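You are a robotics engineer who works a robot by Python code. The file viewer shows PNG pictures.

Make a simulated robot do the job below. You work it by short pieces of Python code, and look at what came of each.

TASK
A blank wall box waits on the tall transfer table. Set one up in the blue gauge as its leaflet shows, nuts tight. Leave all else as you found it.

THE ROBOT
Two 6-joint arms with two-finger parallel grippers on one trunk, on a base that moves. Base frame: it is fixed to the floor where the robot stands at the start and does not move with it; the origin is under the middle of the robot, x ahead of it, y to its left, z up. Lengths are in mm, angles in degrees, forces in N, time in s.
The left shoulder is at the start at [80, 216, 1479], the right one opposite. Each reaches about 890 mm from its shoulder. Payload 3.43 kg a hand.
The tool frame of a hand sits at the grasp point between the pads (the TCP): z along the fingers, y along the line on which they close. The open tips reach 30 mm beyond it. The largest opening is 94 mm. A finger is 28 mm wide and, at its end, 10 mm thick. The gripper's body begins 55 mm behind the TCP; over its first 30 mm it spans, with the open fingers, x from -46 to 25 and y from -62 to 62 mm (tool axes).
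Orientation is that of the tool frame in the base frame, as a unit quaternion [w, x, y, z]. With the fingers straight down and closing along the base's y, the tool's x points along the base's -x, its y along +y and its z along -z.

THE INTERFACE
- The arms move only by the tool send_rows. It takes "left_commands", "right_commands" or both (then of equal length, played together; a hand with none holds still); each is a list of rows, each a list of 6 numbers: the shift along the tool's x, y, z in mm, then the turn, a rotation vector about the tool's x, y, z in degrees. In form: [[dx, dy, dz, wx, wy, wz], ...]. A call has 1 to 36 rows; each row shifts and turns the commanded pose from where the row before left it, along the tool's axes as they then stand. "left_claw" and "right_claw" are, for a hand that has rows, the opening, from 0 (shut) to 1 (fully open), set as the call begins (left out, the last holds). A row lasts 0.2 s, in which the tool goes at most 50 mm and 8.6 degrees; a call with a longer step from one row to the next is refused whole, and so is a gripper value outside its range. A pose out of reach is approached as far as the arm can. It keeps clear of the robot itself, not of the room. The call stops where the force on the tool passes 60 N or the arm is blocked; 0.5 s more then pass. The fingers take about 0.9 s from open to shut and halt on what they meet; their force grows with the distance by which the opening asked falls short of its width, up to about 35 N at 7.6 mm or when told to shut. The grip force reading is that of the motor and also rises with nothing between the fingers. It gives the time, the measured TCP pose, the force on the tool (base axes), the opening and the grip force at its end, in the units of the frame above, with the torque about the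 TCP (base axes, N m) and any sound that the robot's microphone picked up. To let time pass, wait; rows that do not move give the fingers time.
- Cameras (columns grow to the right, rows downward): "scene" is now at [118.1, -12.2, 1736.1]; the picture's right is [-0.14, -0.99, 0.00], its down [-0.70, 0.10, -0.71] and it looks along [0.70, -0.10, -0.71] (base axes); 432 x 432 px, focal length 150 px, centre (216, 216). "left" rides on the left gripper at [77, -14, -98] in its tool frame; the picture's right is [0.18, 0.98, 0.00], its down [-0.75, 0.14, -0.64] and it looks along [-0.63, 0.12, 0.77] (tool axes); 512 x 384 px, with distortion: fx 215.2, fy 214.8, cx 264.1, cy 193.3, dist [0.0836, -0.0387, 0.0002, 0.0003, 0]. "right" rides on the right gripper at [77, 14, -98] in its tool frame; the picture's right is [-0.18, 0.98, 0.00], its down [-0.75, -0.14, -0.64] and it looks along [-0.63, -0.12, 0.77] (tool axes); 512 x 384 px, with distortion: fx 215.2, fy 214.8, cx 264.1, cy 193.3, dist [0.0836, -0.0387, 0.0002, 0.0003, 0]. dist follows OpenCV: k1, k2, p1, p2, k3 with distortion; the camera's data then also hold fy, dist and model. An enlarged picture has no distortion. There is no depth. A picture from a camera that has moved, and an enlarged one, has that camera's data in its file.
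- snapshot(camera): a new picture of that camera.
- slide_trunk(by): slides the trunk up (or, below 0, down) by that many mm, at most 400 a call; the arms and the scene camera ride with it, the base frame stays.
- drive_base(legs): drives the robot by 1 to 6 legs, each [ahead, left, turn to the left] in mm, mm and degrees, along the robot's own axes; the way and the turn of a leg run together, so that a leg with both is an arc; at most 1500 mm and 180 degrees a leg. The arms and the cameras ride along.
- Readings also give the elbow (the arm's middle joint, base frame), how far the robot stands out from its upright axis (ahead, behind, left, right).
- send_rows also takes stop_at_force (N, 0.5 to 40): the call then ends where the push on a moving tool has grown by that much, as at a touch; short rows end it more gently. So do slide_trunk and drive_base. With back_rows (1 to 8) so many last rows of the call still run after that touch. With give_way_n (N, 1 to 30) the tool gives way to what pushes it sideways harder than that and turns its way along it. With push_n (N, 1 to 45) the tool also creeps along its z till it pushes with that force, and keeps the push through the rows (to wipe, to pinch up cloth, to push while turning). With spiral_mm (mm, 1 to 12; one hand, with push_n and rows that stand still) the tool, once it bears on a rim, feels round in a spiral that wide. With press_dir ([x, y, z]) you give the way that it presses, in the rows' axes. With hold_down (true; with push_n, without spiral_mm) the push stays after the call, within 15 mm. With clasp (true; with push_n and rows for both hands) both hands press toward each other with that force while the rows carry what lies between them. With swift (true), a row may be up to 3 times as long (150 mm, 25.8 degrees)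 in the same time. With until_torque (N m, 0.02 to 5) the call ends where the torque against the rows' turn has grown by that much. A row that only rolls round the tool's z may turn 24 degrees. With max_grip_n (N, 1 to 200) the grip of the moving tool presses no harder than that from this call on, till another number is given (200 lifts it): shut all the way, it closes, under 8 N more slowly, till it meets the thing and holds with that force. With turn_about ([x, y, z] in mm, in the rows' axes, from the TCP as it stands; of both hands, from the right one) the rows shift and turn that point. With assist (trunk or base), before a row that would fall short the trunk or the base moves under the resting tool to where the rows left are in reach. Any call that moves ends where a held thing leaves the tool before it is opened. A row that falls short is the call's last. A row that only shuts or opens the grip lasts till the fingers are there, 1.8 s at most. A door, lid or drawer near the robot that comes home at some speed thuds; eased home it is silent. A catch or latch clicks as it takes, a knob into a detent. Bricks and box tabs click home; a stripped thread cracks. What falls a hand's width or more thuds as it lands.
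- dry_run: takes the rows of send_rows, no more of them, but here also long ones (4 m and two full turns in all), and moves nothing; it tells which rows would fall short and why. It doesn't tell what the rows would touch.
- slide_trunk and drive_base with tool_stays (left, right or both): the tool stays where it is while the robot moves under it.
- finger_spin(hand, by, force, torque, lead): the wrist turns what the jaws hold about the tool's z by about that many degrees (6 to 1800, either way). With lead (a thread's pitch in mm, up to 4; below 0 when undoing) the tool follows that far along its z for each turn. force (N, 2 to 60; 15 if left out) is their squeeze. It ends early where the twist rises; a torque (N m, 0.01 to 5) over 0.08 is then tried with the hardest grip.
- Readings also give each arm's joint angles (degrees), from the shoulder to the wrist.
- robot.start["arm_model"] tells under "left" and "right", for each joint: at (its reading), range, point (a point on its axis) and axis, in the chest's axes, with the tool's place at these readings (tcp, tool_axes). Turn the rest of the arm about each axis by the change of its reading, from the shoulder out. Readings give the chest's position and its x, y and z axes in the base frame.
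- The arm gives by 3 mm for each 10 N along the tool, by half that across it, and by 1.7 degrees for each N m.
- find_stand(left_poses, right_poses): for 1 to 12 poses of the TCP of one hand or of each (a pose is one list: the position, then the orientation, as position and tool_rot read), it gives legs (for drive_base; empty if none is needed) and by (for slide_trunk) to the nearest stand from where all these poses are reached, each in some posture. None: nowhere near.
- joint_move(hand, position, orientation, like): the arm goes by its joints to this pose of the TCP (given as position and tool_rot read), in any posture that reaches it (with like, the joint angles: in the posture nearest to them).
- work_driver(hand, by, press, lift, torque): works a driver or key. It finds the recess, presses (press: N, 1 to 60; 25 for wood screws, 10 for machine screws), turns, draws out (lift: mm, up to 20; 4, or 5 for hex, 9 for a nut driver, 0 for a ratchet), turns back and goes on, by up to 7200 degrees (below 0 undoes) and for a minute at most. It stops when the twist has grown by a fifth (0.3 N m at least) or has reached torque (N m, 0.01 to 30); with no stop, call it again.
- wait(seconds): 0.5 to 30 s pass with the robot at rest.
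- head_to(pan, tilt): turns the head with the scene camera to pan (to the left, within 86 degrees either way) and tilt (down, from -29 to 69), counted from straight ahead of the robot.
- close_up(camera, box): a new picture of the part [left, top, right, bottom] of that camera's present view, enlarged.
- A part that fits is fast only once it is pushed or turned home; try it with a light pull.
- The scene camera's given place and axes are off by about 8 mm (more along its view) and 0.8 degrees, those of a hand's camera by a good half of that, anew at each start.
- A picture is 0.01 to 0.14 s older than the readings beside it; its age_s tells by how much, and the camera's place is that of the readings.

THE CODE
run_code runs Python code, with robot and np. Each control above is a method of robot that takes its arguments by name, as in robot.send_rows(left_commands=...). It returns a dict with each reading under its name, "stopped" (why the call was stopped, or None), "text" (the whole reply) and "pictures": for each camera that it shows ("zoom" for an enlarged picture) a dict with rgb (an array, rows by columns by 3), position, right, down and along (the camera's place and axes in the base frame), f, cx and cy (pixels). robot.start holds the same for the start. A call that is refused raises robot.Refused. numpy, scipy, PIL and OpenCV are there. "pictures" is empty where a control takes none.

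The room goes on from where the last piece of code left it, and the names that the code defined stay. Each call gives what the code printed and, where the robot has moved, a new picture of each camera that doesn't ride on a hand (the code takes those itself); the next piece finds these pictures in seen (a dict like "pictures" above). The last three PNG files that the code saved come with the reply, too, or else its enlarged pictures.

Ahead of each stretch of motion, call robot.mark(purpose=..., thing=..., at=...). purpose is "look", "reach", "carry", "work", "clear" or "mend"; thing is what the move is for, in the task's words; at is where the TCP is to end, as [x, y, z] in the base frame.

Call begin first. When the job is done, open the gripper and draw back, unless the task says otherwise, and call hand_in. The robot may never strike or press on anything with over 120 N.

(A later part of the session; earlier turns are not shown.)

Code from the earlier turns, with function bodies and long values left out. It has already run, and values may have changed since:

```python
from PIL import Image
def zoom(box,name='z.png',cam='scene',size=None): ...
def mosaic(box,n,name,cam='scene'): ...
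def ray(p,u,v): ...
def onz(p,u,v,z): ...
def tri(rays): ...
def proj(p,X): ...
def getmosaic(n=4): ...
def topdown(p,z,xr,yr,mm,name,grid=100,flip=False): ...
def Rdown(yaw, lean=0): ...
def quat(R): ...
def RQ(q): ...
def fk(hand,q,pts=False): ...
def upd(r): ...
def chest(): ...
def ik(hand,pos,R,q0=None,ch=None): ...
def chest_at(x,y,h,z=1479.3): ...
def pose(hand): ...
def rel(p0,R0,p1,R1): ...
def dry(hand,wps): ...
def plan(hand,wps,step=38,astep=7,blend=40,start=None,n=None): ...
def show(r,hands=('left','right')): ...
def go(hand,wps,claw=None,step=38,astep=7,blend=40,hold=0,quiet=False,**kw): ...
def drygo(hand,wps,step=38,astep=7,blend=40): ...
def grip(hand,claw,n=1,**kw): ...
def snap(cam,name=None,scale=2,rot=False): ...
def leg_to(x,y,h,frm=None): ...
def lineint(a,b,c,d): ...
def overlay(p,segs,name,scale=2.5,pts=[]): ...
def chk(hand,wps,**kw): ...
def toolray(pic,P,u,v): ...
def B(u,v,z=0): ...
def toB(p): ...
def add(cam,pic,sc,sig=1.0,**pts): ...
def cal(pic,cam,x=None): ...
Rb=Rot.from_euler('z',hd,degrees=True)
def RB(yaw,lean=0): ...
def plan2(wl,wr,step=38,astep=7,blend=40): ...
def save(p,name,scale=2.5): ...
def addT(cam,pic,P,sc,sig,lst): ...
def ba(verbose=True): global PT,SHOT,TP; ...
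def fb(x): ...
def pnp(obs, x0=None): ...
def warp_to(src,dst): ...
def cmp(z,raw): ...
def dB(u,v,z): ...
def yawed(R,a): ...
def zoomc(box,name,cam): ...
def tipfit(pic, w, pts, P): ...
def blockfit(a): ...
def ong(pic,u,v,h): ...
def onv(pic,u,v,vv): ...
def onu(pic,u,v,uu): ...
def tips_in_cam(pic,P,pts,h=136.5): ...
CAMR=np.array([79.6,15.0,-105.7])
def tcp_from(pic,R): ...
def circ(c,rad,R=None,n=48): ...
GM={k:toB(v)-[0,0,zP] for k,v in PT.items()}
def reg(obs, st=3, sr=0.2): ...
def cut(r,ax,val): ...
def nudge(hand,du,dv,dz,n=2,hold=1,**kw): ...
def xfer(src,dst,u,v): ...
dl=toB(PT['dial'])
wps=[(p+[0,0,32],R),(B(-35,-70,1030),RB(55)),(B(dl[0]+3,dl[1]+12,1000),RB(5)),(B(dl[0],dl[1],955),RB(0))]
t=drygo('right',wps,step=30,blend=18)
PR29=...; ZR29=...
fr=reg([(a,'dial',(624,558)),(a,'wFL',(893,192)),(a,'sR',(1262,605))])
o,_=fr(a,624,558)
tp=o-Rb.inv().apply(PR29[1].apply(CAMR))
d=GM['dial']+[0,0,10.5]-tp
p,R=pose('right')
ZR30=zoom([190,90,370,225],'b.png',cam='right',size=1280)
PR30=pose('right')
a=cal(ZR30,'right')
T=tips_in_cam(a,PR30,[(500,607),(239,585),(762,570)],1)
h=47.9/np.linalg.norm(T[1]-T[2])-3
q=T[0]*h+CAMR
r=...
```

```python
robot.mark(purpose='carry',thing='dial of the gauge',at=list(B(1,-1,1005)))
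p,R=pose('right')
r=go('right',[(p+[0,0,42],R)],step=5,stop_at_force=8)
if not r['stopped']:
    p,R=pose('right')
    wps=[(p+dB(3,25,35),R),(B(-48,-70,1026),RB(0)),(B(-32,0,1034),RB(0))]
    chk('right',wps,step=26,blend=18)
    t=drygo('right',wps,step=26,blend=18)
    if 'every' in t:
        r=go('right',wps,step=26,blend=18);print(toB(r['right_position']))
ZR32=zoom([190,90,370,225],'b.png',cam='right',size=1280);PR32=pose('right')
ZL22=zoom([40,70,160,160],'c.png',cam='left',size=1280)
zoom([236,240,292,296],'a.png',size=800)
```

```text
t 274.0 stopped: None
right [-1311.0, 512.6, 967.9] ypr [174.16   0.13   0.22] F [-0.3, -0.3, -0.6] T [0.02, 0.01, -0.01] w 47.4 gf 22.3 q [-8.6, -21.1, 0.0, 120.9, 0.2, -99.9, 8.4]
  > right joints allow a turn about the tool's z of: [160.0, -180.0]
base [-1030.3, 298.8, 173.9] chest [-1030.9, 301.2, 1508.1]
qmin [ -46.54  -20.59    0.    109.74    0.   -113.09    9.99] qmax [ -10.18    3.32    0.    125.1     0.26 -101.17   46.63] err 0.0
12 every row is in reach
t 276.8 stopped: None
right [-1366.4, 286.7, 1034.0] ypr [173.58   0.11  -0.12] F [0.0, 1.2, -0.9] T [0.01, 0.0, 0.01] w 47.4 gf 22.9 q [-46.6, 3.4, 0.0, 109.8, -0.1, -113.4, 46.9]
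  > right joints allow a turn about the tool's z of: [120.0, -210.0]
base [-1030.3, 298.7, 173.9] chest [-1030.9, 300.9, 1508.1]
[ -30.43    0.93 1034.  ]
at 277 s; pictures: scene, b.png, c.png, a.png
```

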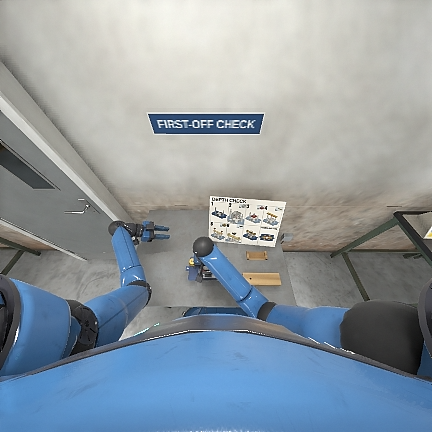

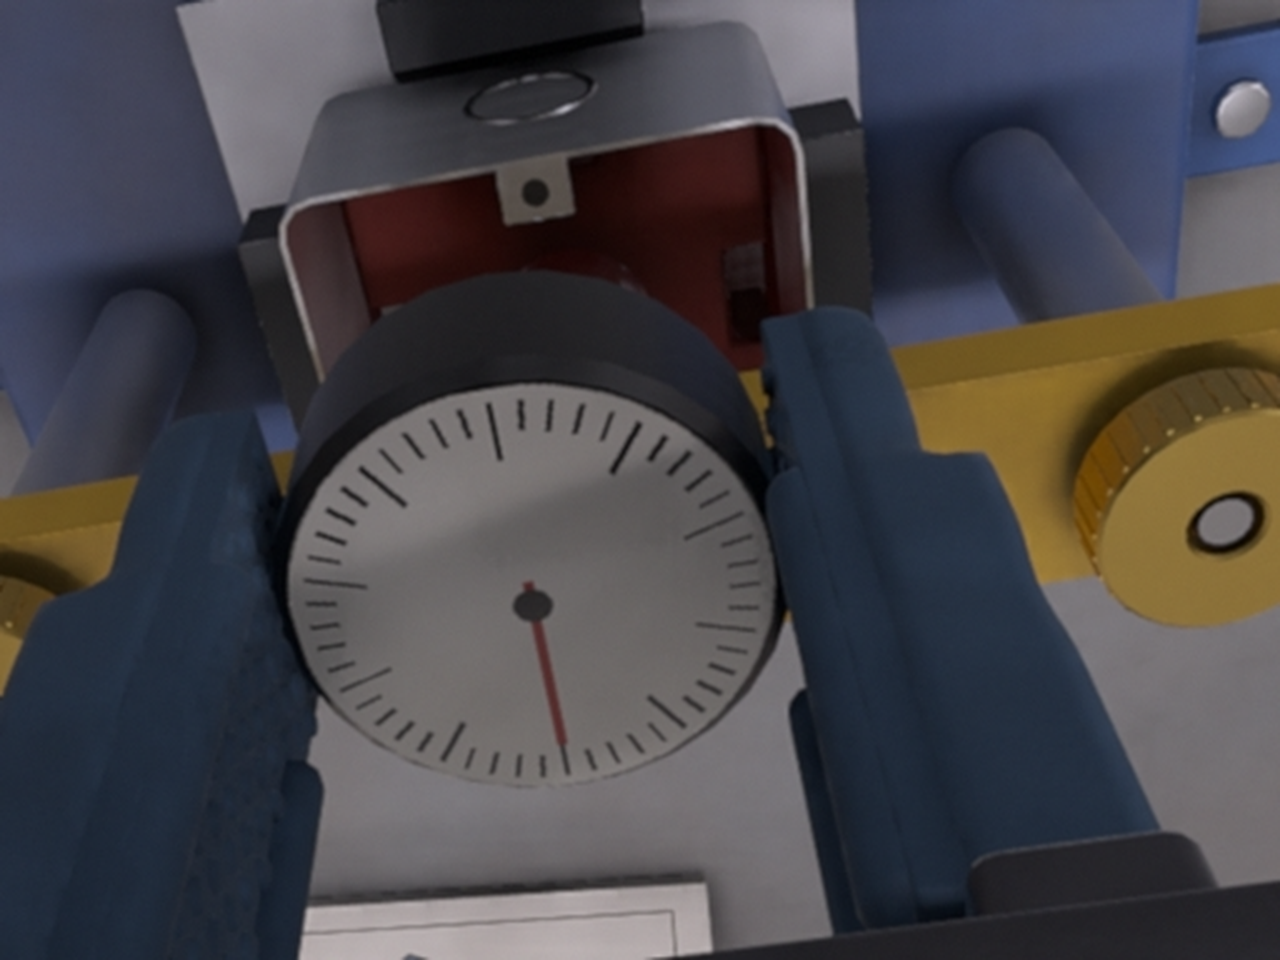

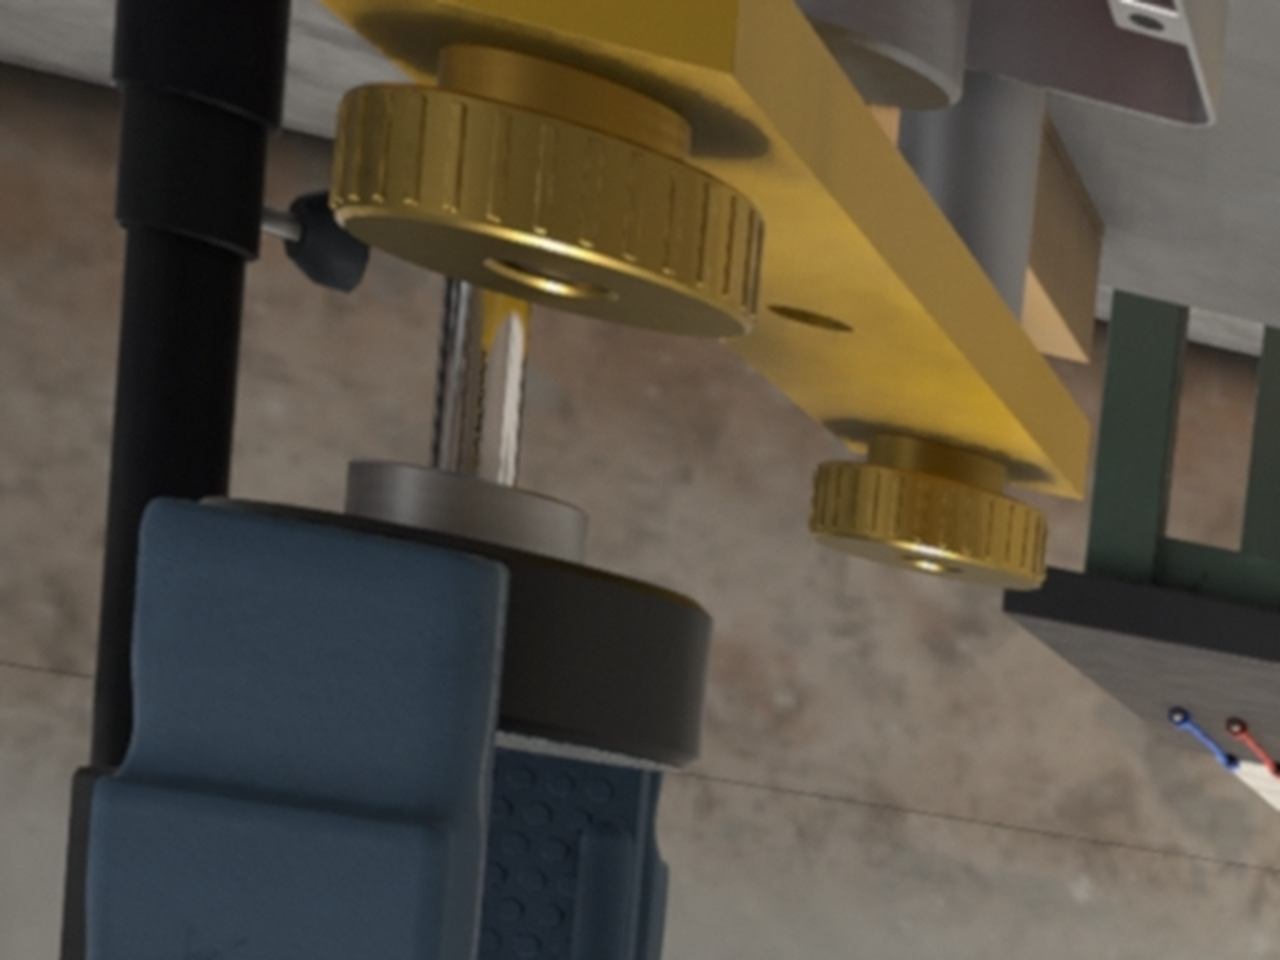

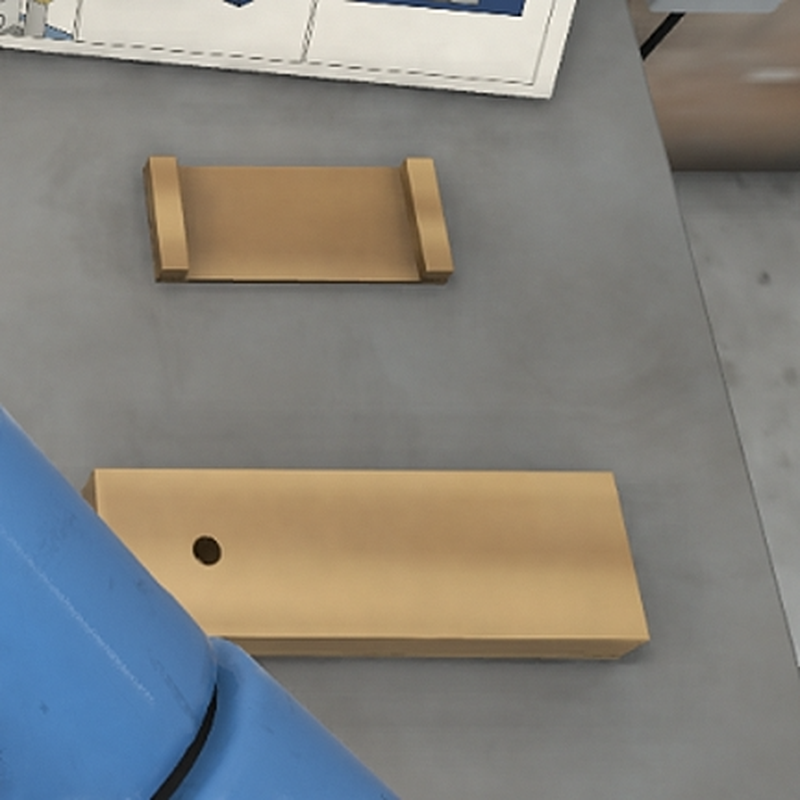

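```python
a=cal(ZR32,'right');c=cal(ZL22,'left')
GM['nL']=GM['studL']+[0,0,.9];GM['nR']=GM['studR']+[0,0,.9]
fr=reg([(a,'lugF',(535,192)),(a,'pFR',(177,7)),(a,'sL',(1242,110)),(a,'studL',(1225,521))])
fl=reg([(c,'cH',(810,318)),(c,'nL',(551,279)),(c,'nR',(929,564)),(c,'lugB',(1144,21))])
dt=cut(fr(a,533,605),2,fr(a,533,605)[0][2]-105.7-9.6);print('dial top',dt)
col=cut(fl(c,469,490),1,dt[1]);s1=cut(fl(c,475,478),1,dt[1]);s2=cut(fl(c,488,292),1,dt[1]);print('collar',col,'stem',s1,s2,'dia',cut(fl(c,520,440),1,dt[1])-cut(fl(c,435,422),1,dt[1]))
d=GM['cH']-s2;print(d)
p,R=pose('right');up=GM['cH'][2]+31+4-col[2];print(up)
wps=[(p+dB(8,d[1]*.3,up),R),(p+dB(d[0],d[1],up),R)]
chk('right',wps,step=5,blend=2)
t=drygo('right',wps,step=5,blend=2)
if 'every' in t and up<10:
    r=go('right',wps,step=5,blend=2,stop_at_force=4);print(toB(r['right_position']))
    ZR33=zoom([140,40,400,235],'b.png',cam='right',size=1280);PR33=pose('right')
    ZL23=zoom([75,80,161,144],'c.png',cam='left',size=1280)
```

```text
reg [-1.33 -0.43 -0.87  0.32 -0.18  0.16] [1.29 1.57 1.83 1.3 ]
reg [ 0.97 -0.52 -0.36 -0.08 -0.11 -0.11] [0.45 0.35 0.5  0.67]
dial top [-32.13   0.17 150.64]
collar [-31.06   0.17 121.25] stem [-30.58   0.17 119.74] [-30.82   0.17  98.32] dia [8.23 0.   0.1 ]
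[31.62 -0.86 -5.32]
6.74541593846763
qmin [ -46.27    3.84    0.    106.16   -0.   -114.11   43.3 ] qmax [ -42.96    7.26    0.    109.34    0.01 -113.34   46.61] err 0.0
9 every row is in reach
t 279.0 stopped: None
right [-1396.9, 291.7, 1040.0] ypr [173.58  -0.01  -0.11] F [0.2, 0.3, -0.8] T [-0.03, 0.01, -0.01] w 47.4 gf 22.8 q [-43.1, 6.9, 0.0, 106.6, -0.1, -113.6, 43.4]
  > right joints allow a turn about the tool's z of: [120.0, -210.0]
base [-1030.3, 298.8, 173.9] chest [-1031.0, 301.0, 1508.1]
[   0.43   -0.76 1040.  ]
at 279 s; pictures: scene, b.png, c.png
```

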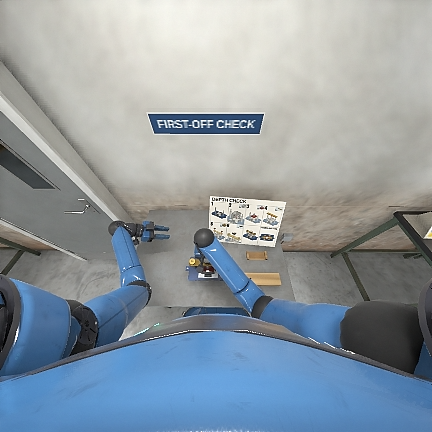

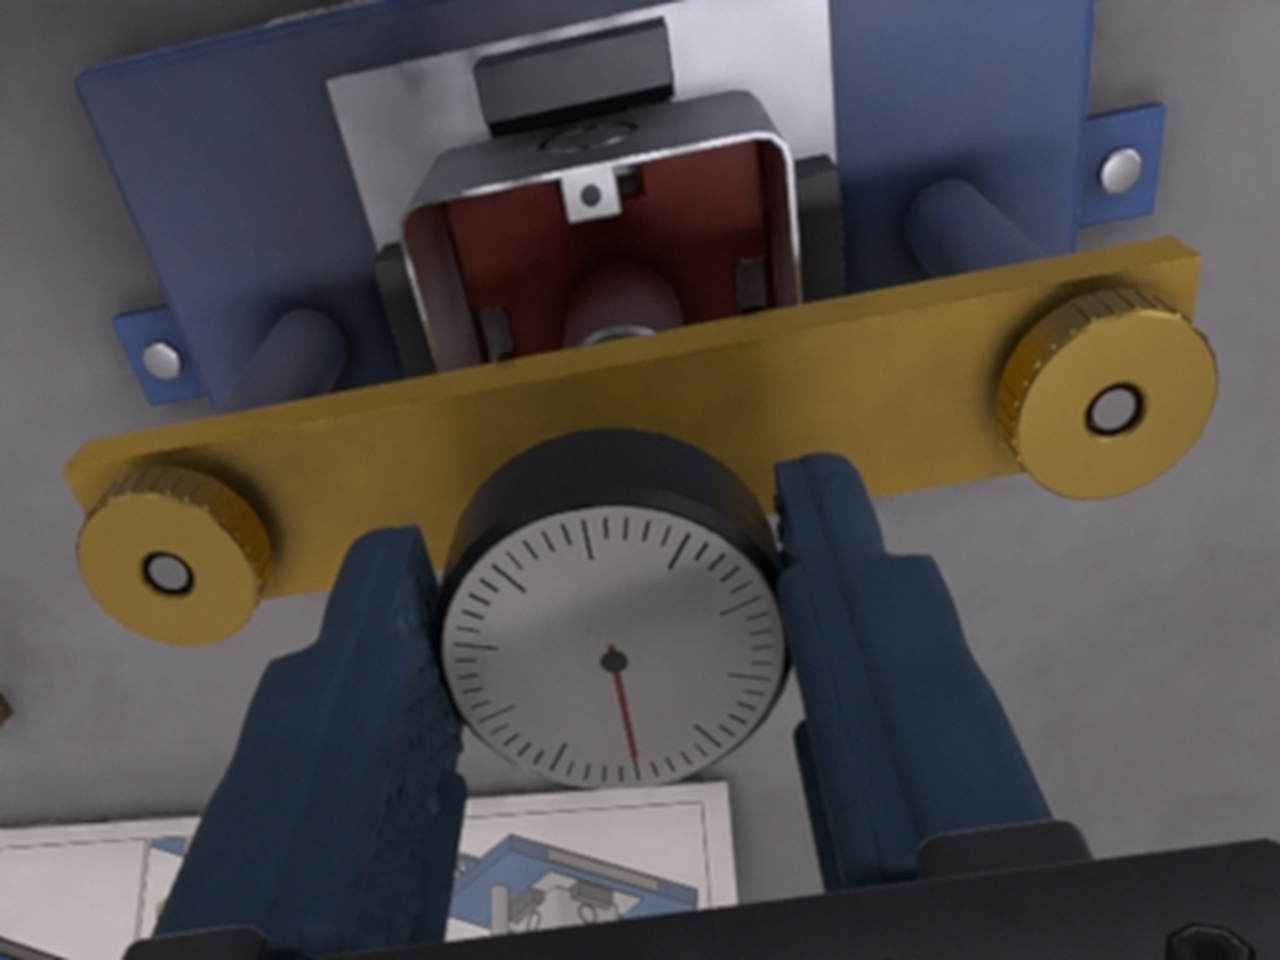

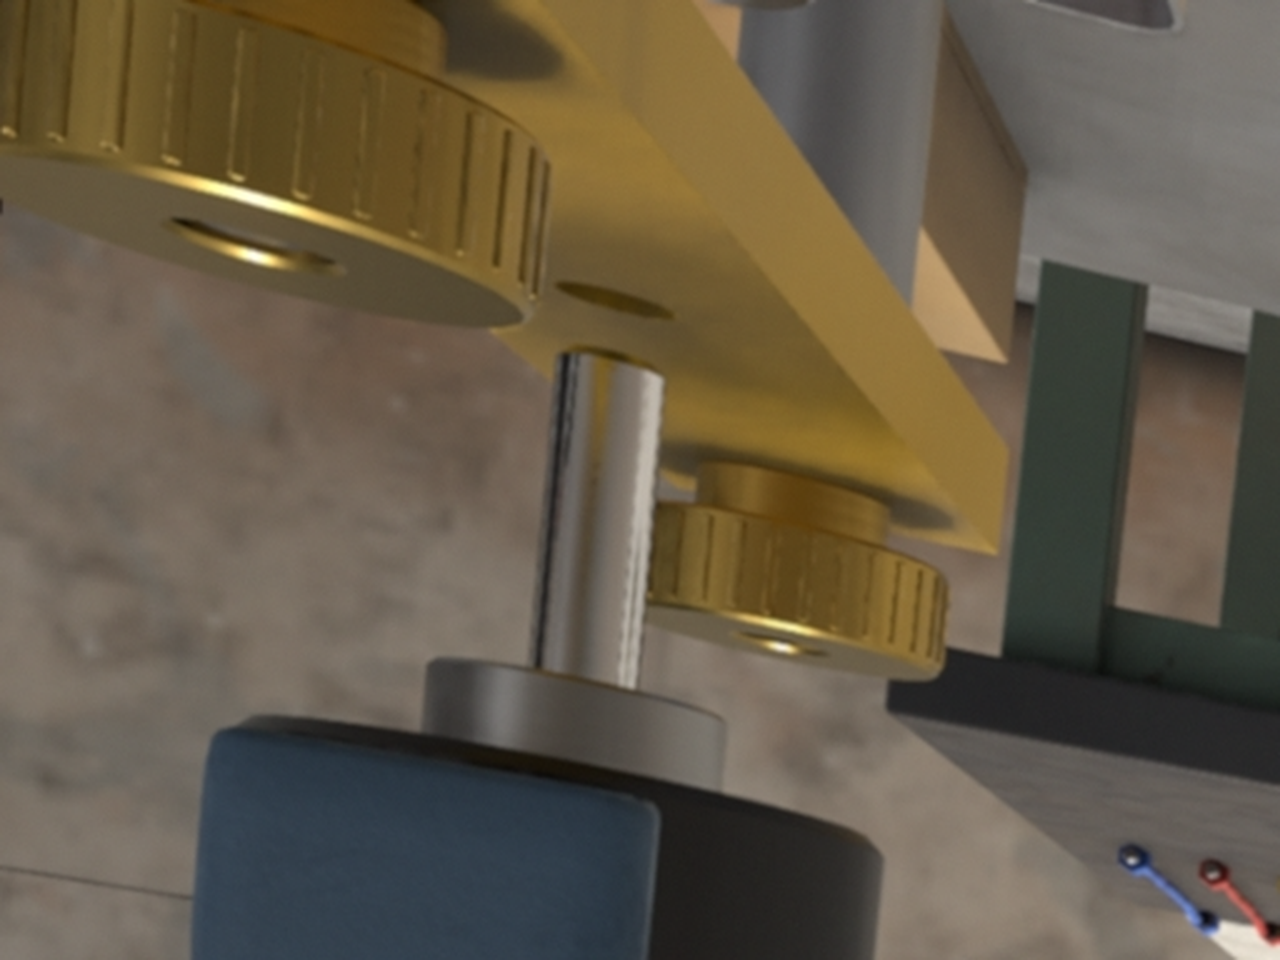

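```python
a=cal(ZR33,'right');c=cal(ZL23,'left')
def dialoff(a,c,pa,tip):
    fr=reg([(a,k,v) for k,v in pa.items()],sr=.3)
    fl=reg([(c,'cH',(614,301))],sr=.01)
    dt=cut(fr(a,614,661),2,fr(a,614,661)[0][2]-105.7-9.6);tipp=cut(fl(c,*tip),1,dt[1])
    print('top',dt,'tip',tipp,'hole',GM['cH']);return GM['cH']-tipp,fr,fl
d,fr,fl=dialoff(a,c,dict(lugF=(591,195),pFR=(327,80),sL=(1122,171),sR=(161,361),studL=(1114,409),studR=(170,573)),(610,359))
print(d,'ends',cut(fr(a,63,468),2,93),cut(fr(a,1201,257),2,93),'collar',cut(fl(c,576,691),1,-.7),'stem',cut(fl(c,586,676),1,-.7),cut(fl(c,609,368),1,-.7))
```

```text
reg [ 0.32 -0.06  0.51  0.2  -0.03  0.11] [1.54 1.38 2.11 0.96 1.45 1.03]
reg [ 0.54 -0.13 -0.01 -0.   -0.    0.  ] [0.02]
top [ -0.34  -0.84 156.31] tip [ 0.88 -0.84 97.92] hole [ 0.81 -0.69 92.99]
[-0.08  0.15 -4.92] ends [-15.34 -96.58  93.  ] [-15.07  94.85  93.  ] collar [  0.77  -0.7  126.74] stem [  1.4   -0.7  125.29] [ 0.91 -0.7  98.72]
at 279 s; pictures: none, as the robot has not moved
```

```python
p,R=pose('right')
r=go('right',[(p+dB(0,0.15,-37),R)],step=2,stop_at_force=5,hold=2);print(toB(r['right_position']))
ZR34=zoom([140,40,400,235],'b.png',cam='right',size=1280);PR34=pose('right')
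ZL24=zoom([75,80,161,144],'c.png',cam='left',size=1280)
```

```text
t 283.7 stopped: stopped in row 21 (right hand): the force on the tool changed by as much as was asked; the commanded pose now lies on the row's line, as far along as the tool got
right [-1397.2, 291.8, 1006.5] ypr [173.58   0.11  -0.12] F [0.3, -0.4, -1.4] T [0.01, -0.01, 0.01] w 47.4 gf 23.1 q [-42.9, 5.6, 0.0, 102.0, 0.0, -107.9, 43.3]
  > right joints allow a turn about the tool's z of: [130.0, -210.0]
  > stopped in row 21 (right hand): the force on the tool changed by as much as was asked; the commanded pose now lies on the row's line, as far along as the tool got
base [-1030.3, 298.8, 173.9] chest [-1031.0, 301.0, 1508.0]
[   0.74   -0.82 1006.5 ]
at 284 s; pictures: scene, b.png, c.png
```

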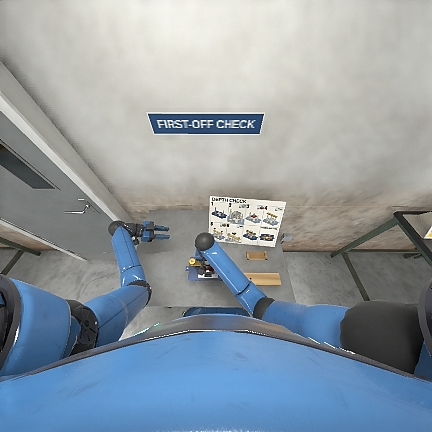

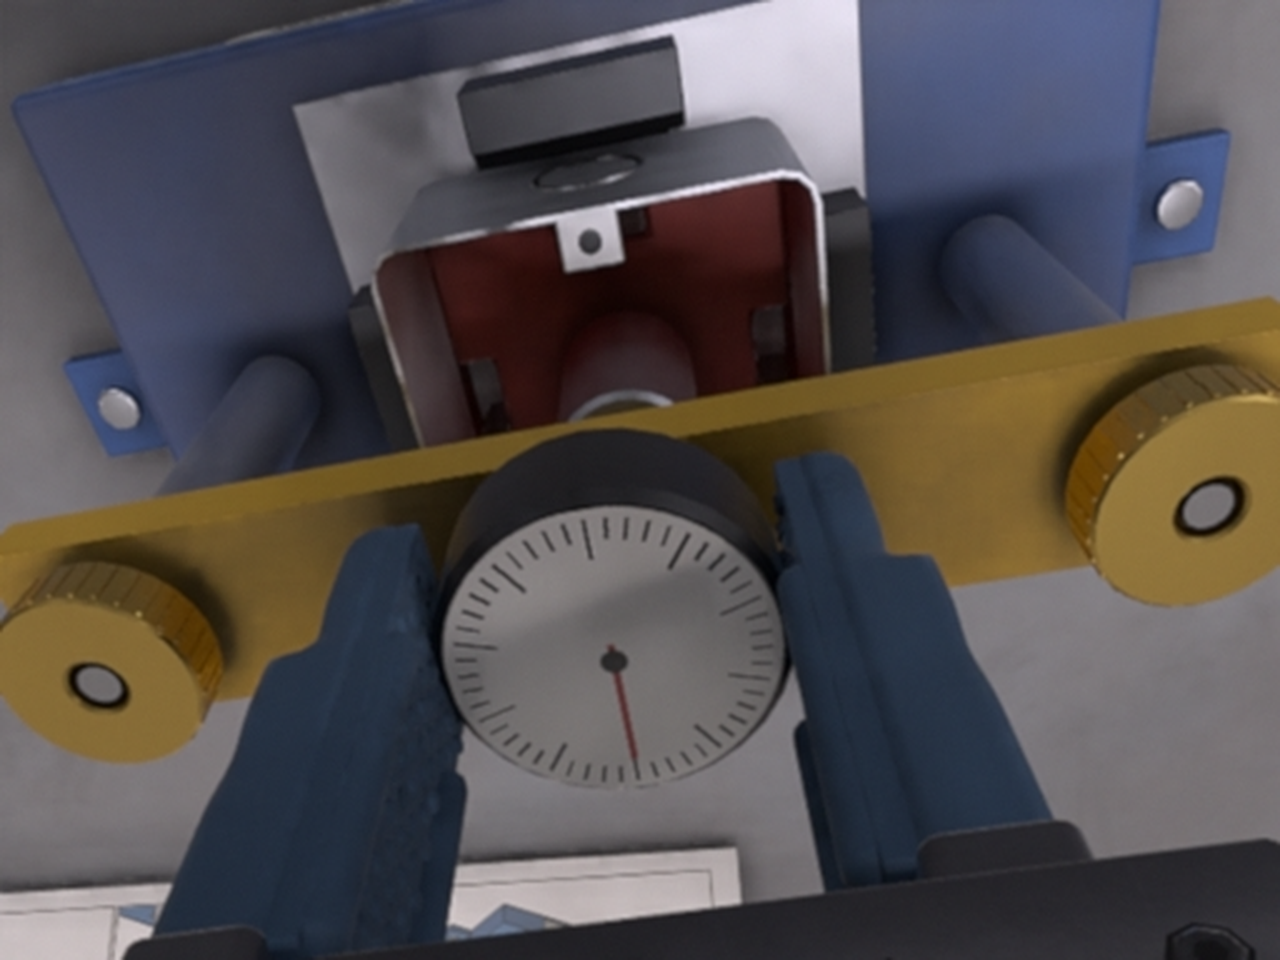

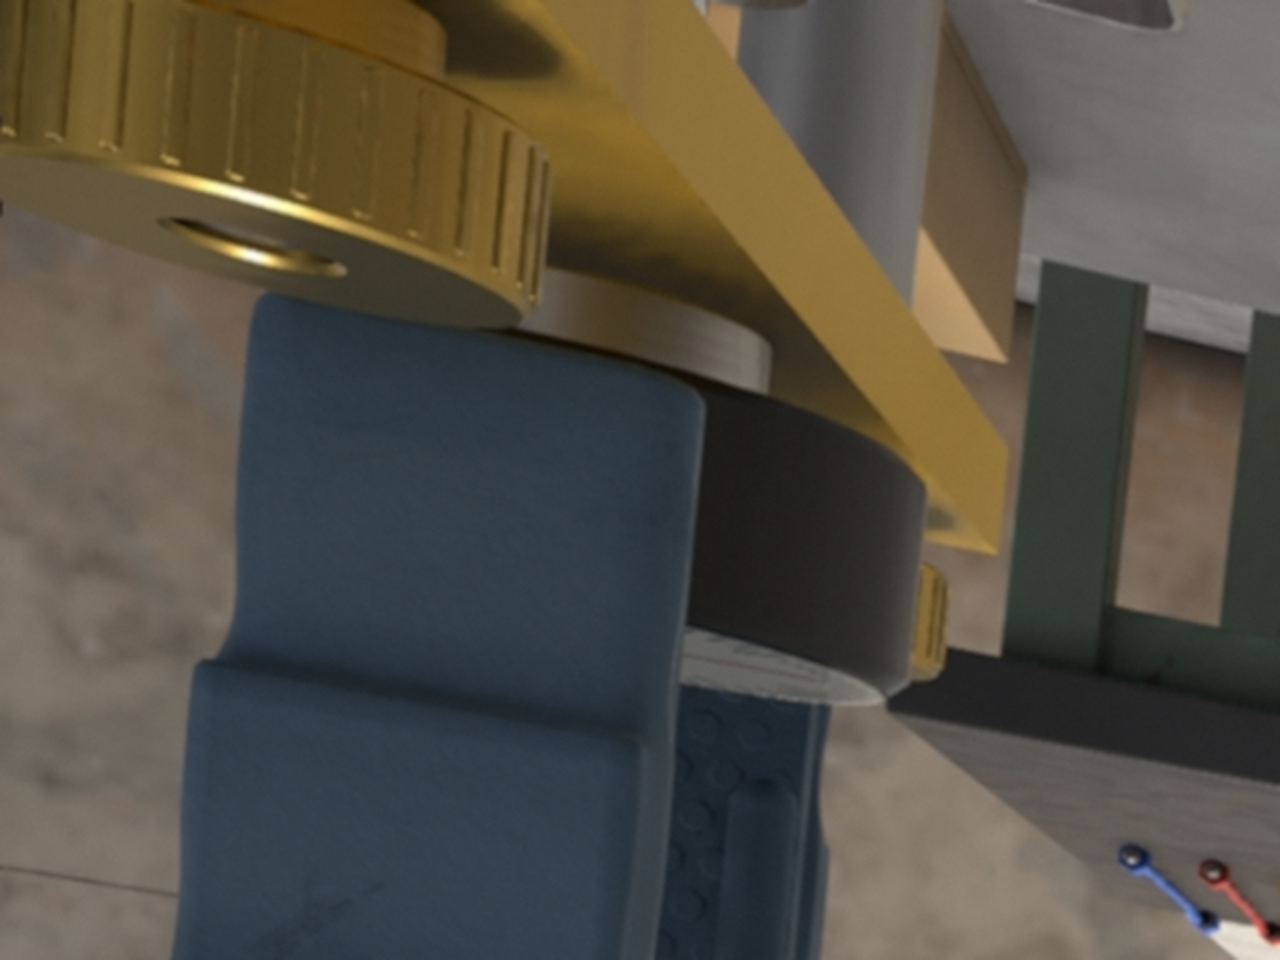

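```python
robot.mark(purpose='work',thing='dial of the gauge',at=list(B(1,-1,1005)))
r=upd(robot.send_rows(right_commands=[[0]*6]*4,push_n=10));show(r,('right',));print(toB(r['right_position']))
ZL25=zoom([75,80,161,144],'a.png',cam='left',size=1280)
robot.mark(purpose='clear',thing='dial of the gauge',at=list(B(-110,-150,1050)))
r=grip('right',70/94)
p,R=pose('right')
wps=[(p+dB(-3,0,34),RB(0,4)),(B(-60,-40,1055),RB(10,14)),(B(-90,-150,1050),RB(28,24))]
chk('right',wps,step=24,blend=14)
t=drygo('right',wps,step=24,blend=14)
if 'every' in t:
    r=go('right',wps,step=24,blend=14);print(toB(r['right_position']))
    ZL26=zoom([55,30,191,140],'b.png',cam='left',size=1280)
    G14=zoom([184,244,232,292],'c.png',size=1080)
```

```text
t 284.7 stopped: None
right [-1397.0, 292.0, 1006.3] ypr [173.58   0.01   0.11] F [1.4, 0.0, 9.6] T [-0.06, -0.05, -0.01] w 47.4 gf 22.8 q [-42.8, 5.6, 0.0, 102.0, 0.1, -107.5, 43.1]
  > left_mean force: [0.28, 0.01, -0.07]
  > right_mean force: [1.36, 0.03, 7.68]
  > right joints allow a turn about the tool's z of: [130.0, -210.0]
base [-1030.3, 298.8, 173.9] chest [-1030.3, 299.5, 1507.4]
[   0.56   -1.04 1006.3 ]
t 286.3 stopped: None
right [-1397.6, 291.7, 1006.3] ypr [173.58   0.12   0.11] F [-0.1, 0.4, 0.0] T [0.02, 0.03, -0.01] w 70.2 gf 0.1 q [-42.8, 5.6, 0.0, 102.1, 0.2, -107.6, 43.2]
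  > left_mean force: [-0.06, 0.36, -0.11]
  > right_mean force: [0.14, -0.15, -0.2]
  > right joints allow a turn about the tool's z of: [130.0, -210.0]
base [-1030.3, 298.8, 173.9] chest [-1032.3, 300.1, 1507.4]
qmin [ -50.24  -34.87    0.    104.02   -9.42 -110.29    4.35] qmax [-32.36   5.34   0.   140.18  -0.67 -81.37  43.48] err 0.0
11 every row is in reach
t 289.1 stopped: None
right [-1290.5, 430.8, 1046.0] ypr [-157.8   -24.19   -0.16] F [0.1, -0.6, -0.8] T [0.02, -0.03, -0.04] w 70.2 gf 0.1 q [-32.1, -34.9, 0.0, 139.4, -1.7, -80.5, 3.8]
  > right joints allow a turn about the tool's z of: [160.0, -170.0]
base [-1030.3, 298.7, 173.9] chest [-1032.1, 300.1, 1507.4]
[ -90.38 -150.5  1046.  ]
at 289 s; pictures: scene, a.png, b.png, c.png
```

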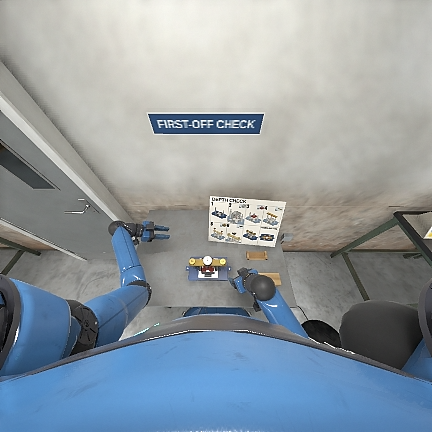

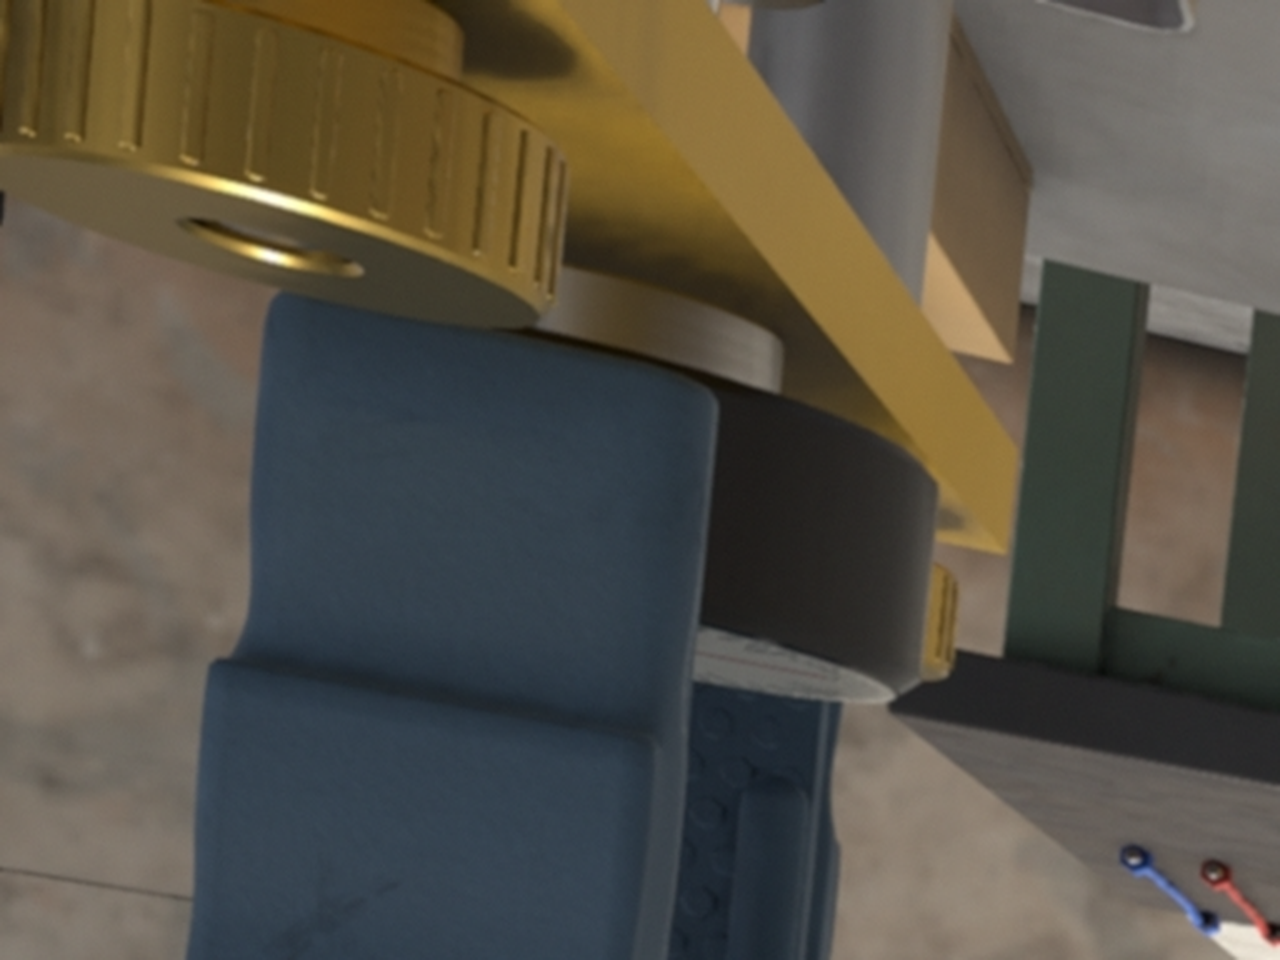

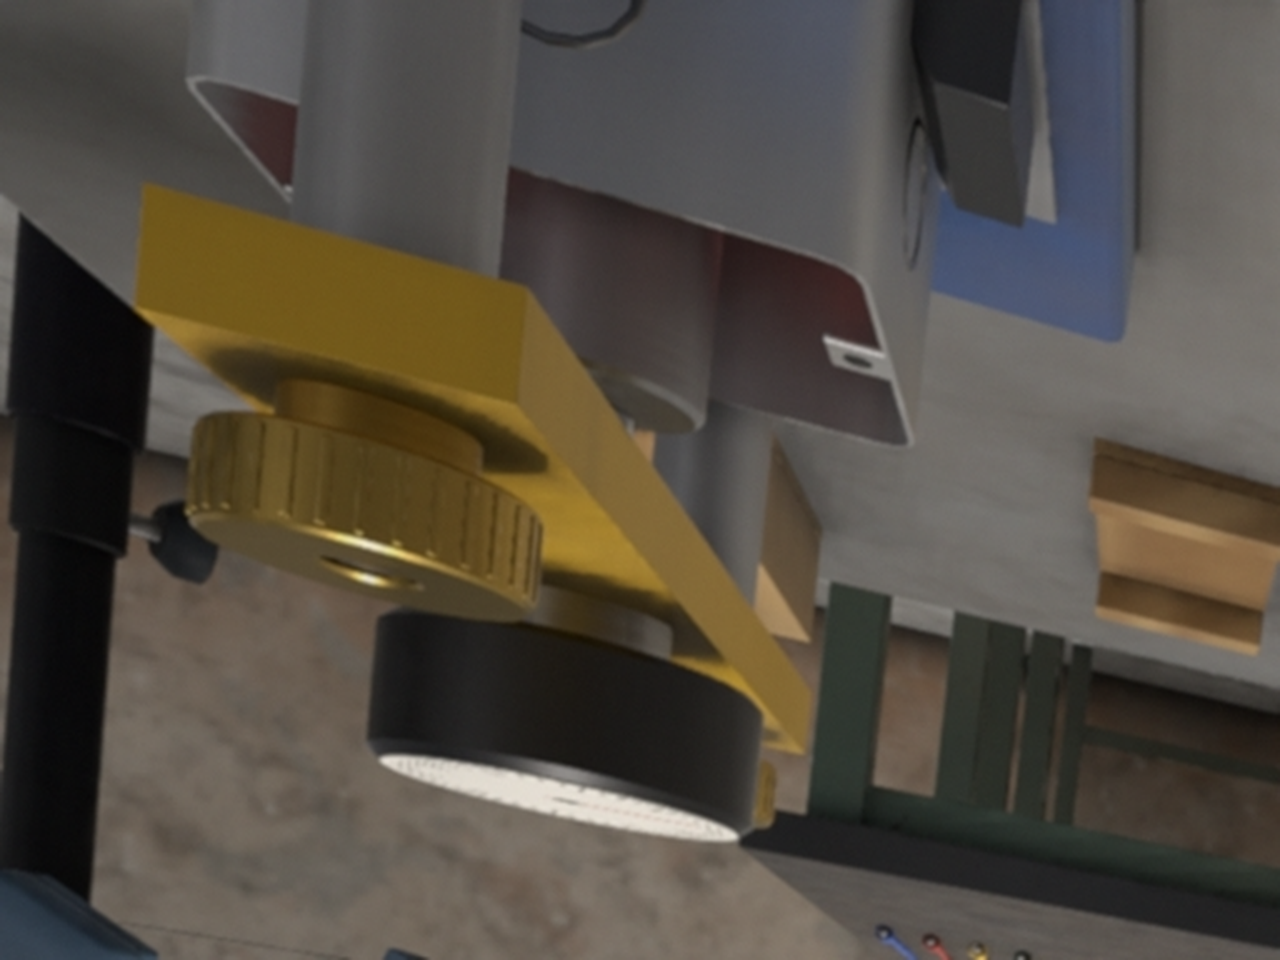

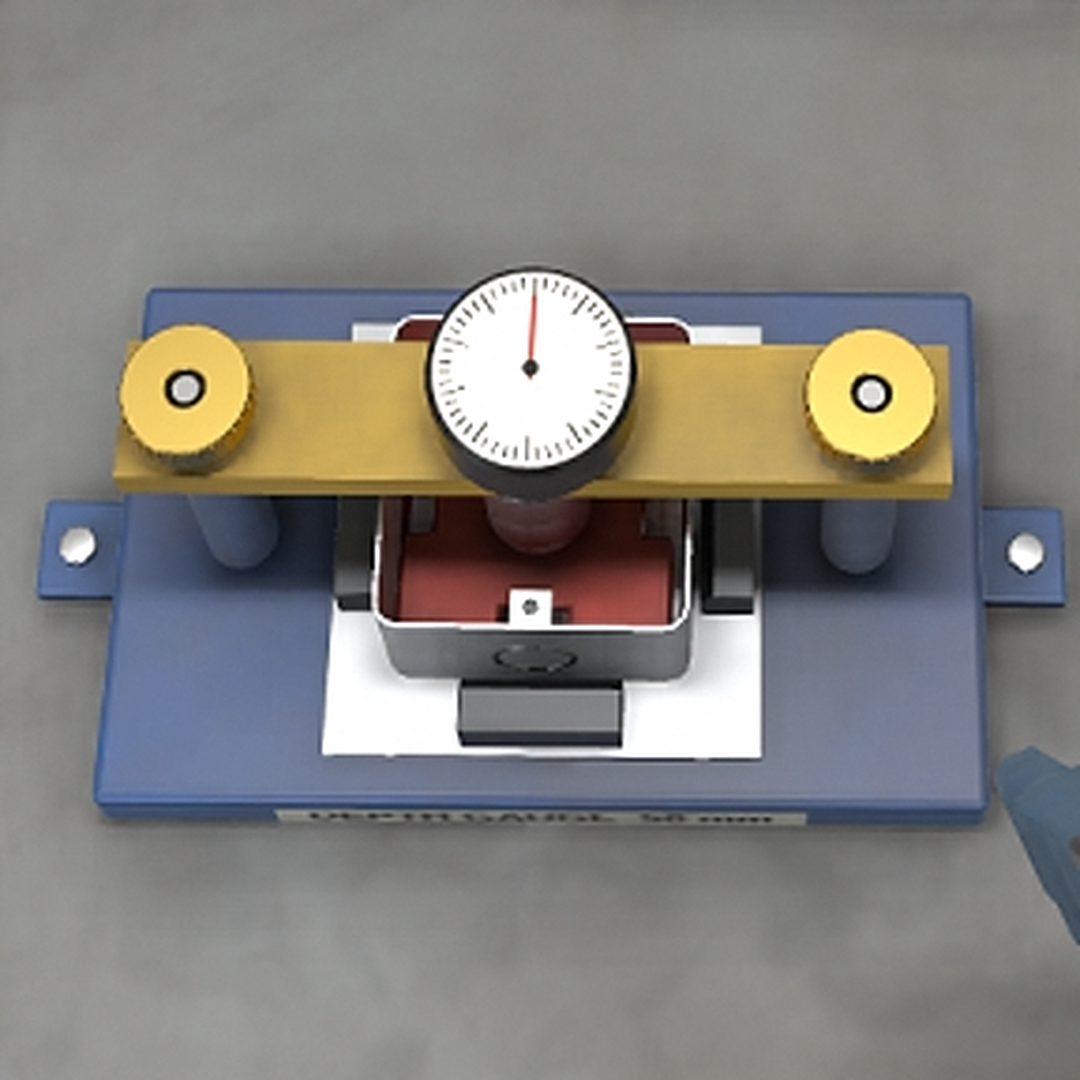

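```python
snap('right','a.png',rot=True)
zoom([230,40,440,230],'b.png',cam='right',size=1280);Image.open('b.png').rotate(180).save('b.png')
zoom([110,170,310,370],'c.png',size=1080)
```

```text
at 289 s; pictures: a.png, b.png, c.png
```

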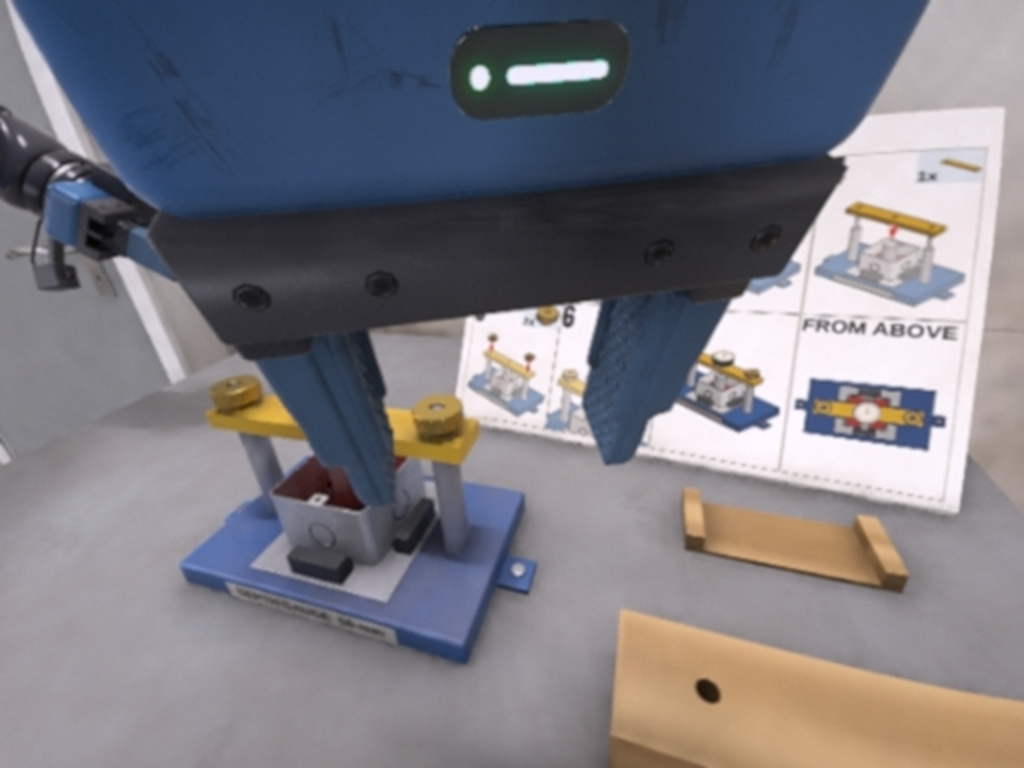

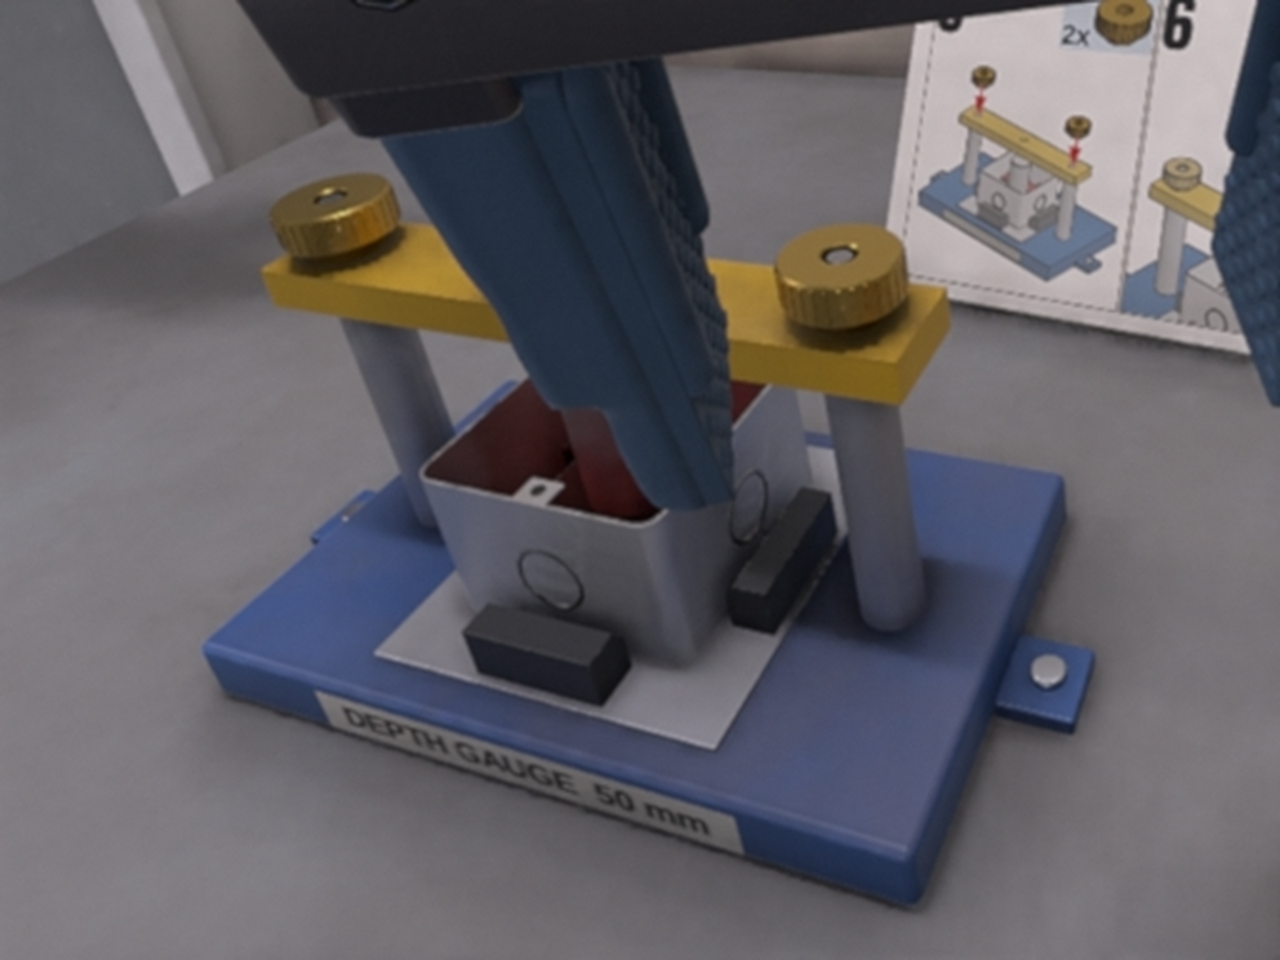

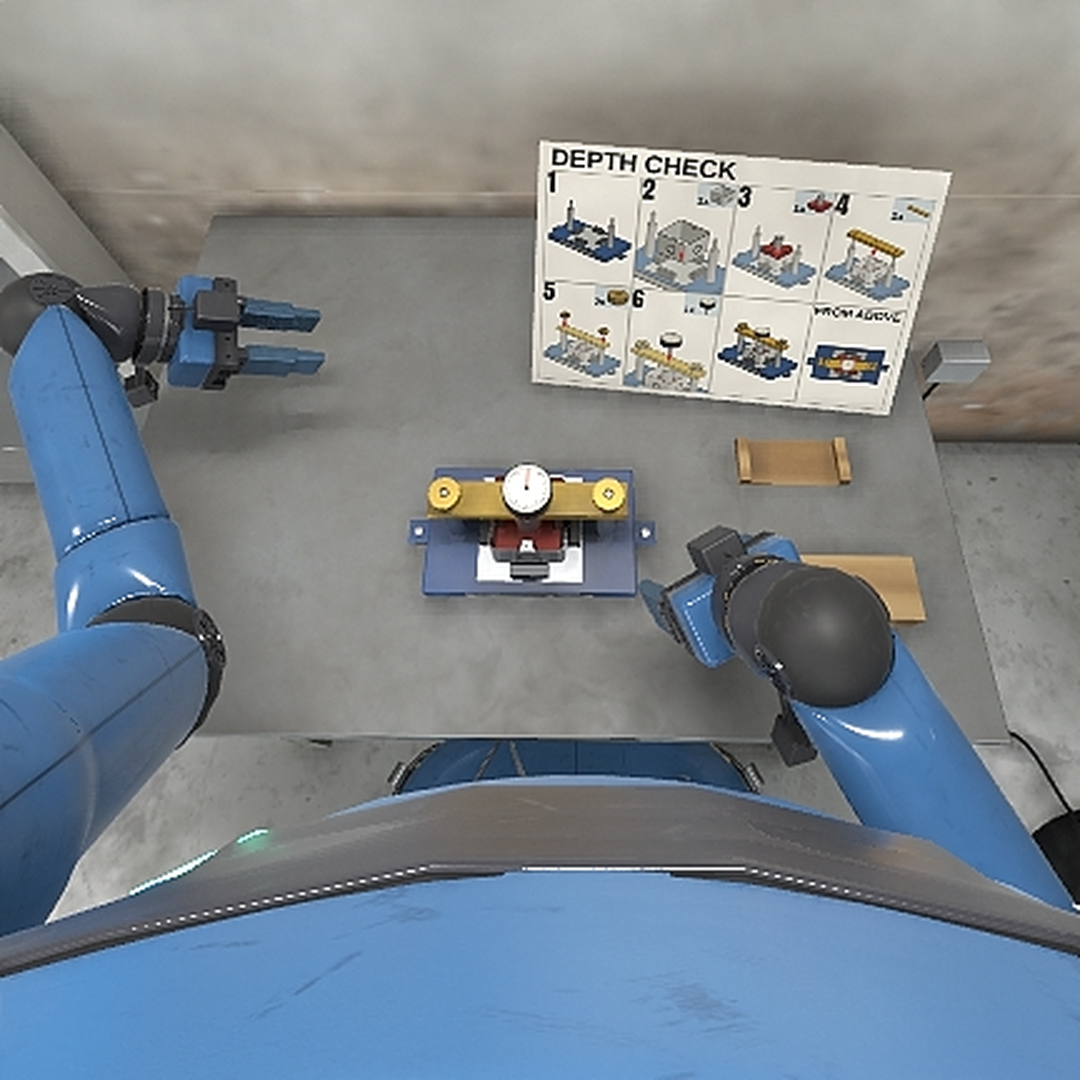

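```python
pl,Rl=pose('left');pr,Rr=pose('right')
a,b=plan2([(pl+dB(0,30,10),Rl)],[(B(-70,-270,1065),RB(15,24))],step=24)
t=robot.dry_run(left_commands=a,right_commands=b)['text'];print(len(a),t)
if 'every' in t:
    robot.mark(purpose='clear',thing='blue gauge',at=list(B(-70,-270,1065)))
    r=upd(robot.send_rows(left_commands=a,right_commands=b,left_claw=1,right_claw=1));show(r)
zoom([140,185,300,345],'c.png',size=1080)
```

```text
7 every row is in reach
t 291.4 stopped: None
left [-1559.1, 39.9, 1047.3] ypr [ 98.7  -55.     0.32] F [0.9, 0.0, -0.2] T [0.05, 0.0, 0.03] w 94.0 gf 0.1 q [35.1, 16.2, 0.0, 79.6, 54.9, -109.8, -96.9]
right [-1297.4, 552.6, 1066.5] ypr [-171.31  -23.83   -0.08] F [0.6, 0.6, 0.1] T [-0.01, 0.01, -0.02] w 94.1 gf 0.1 q [11.8, -35.4, 0.0, 143.2, 10.4, -86.2, -25.3]
  > left joints allow a turn about the tool's z of: [70.0, -270.0]
  > right joints allow a turn about the tool's z of: [190.0, -140.0]
base [-1030.3, 298.7, 173.9] chest [-1032.1, 300.1, 1507.4]
at 291 s; pictures: scene, c.png
```

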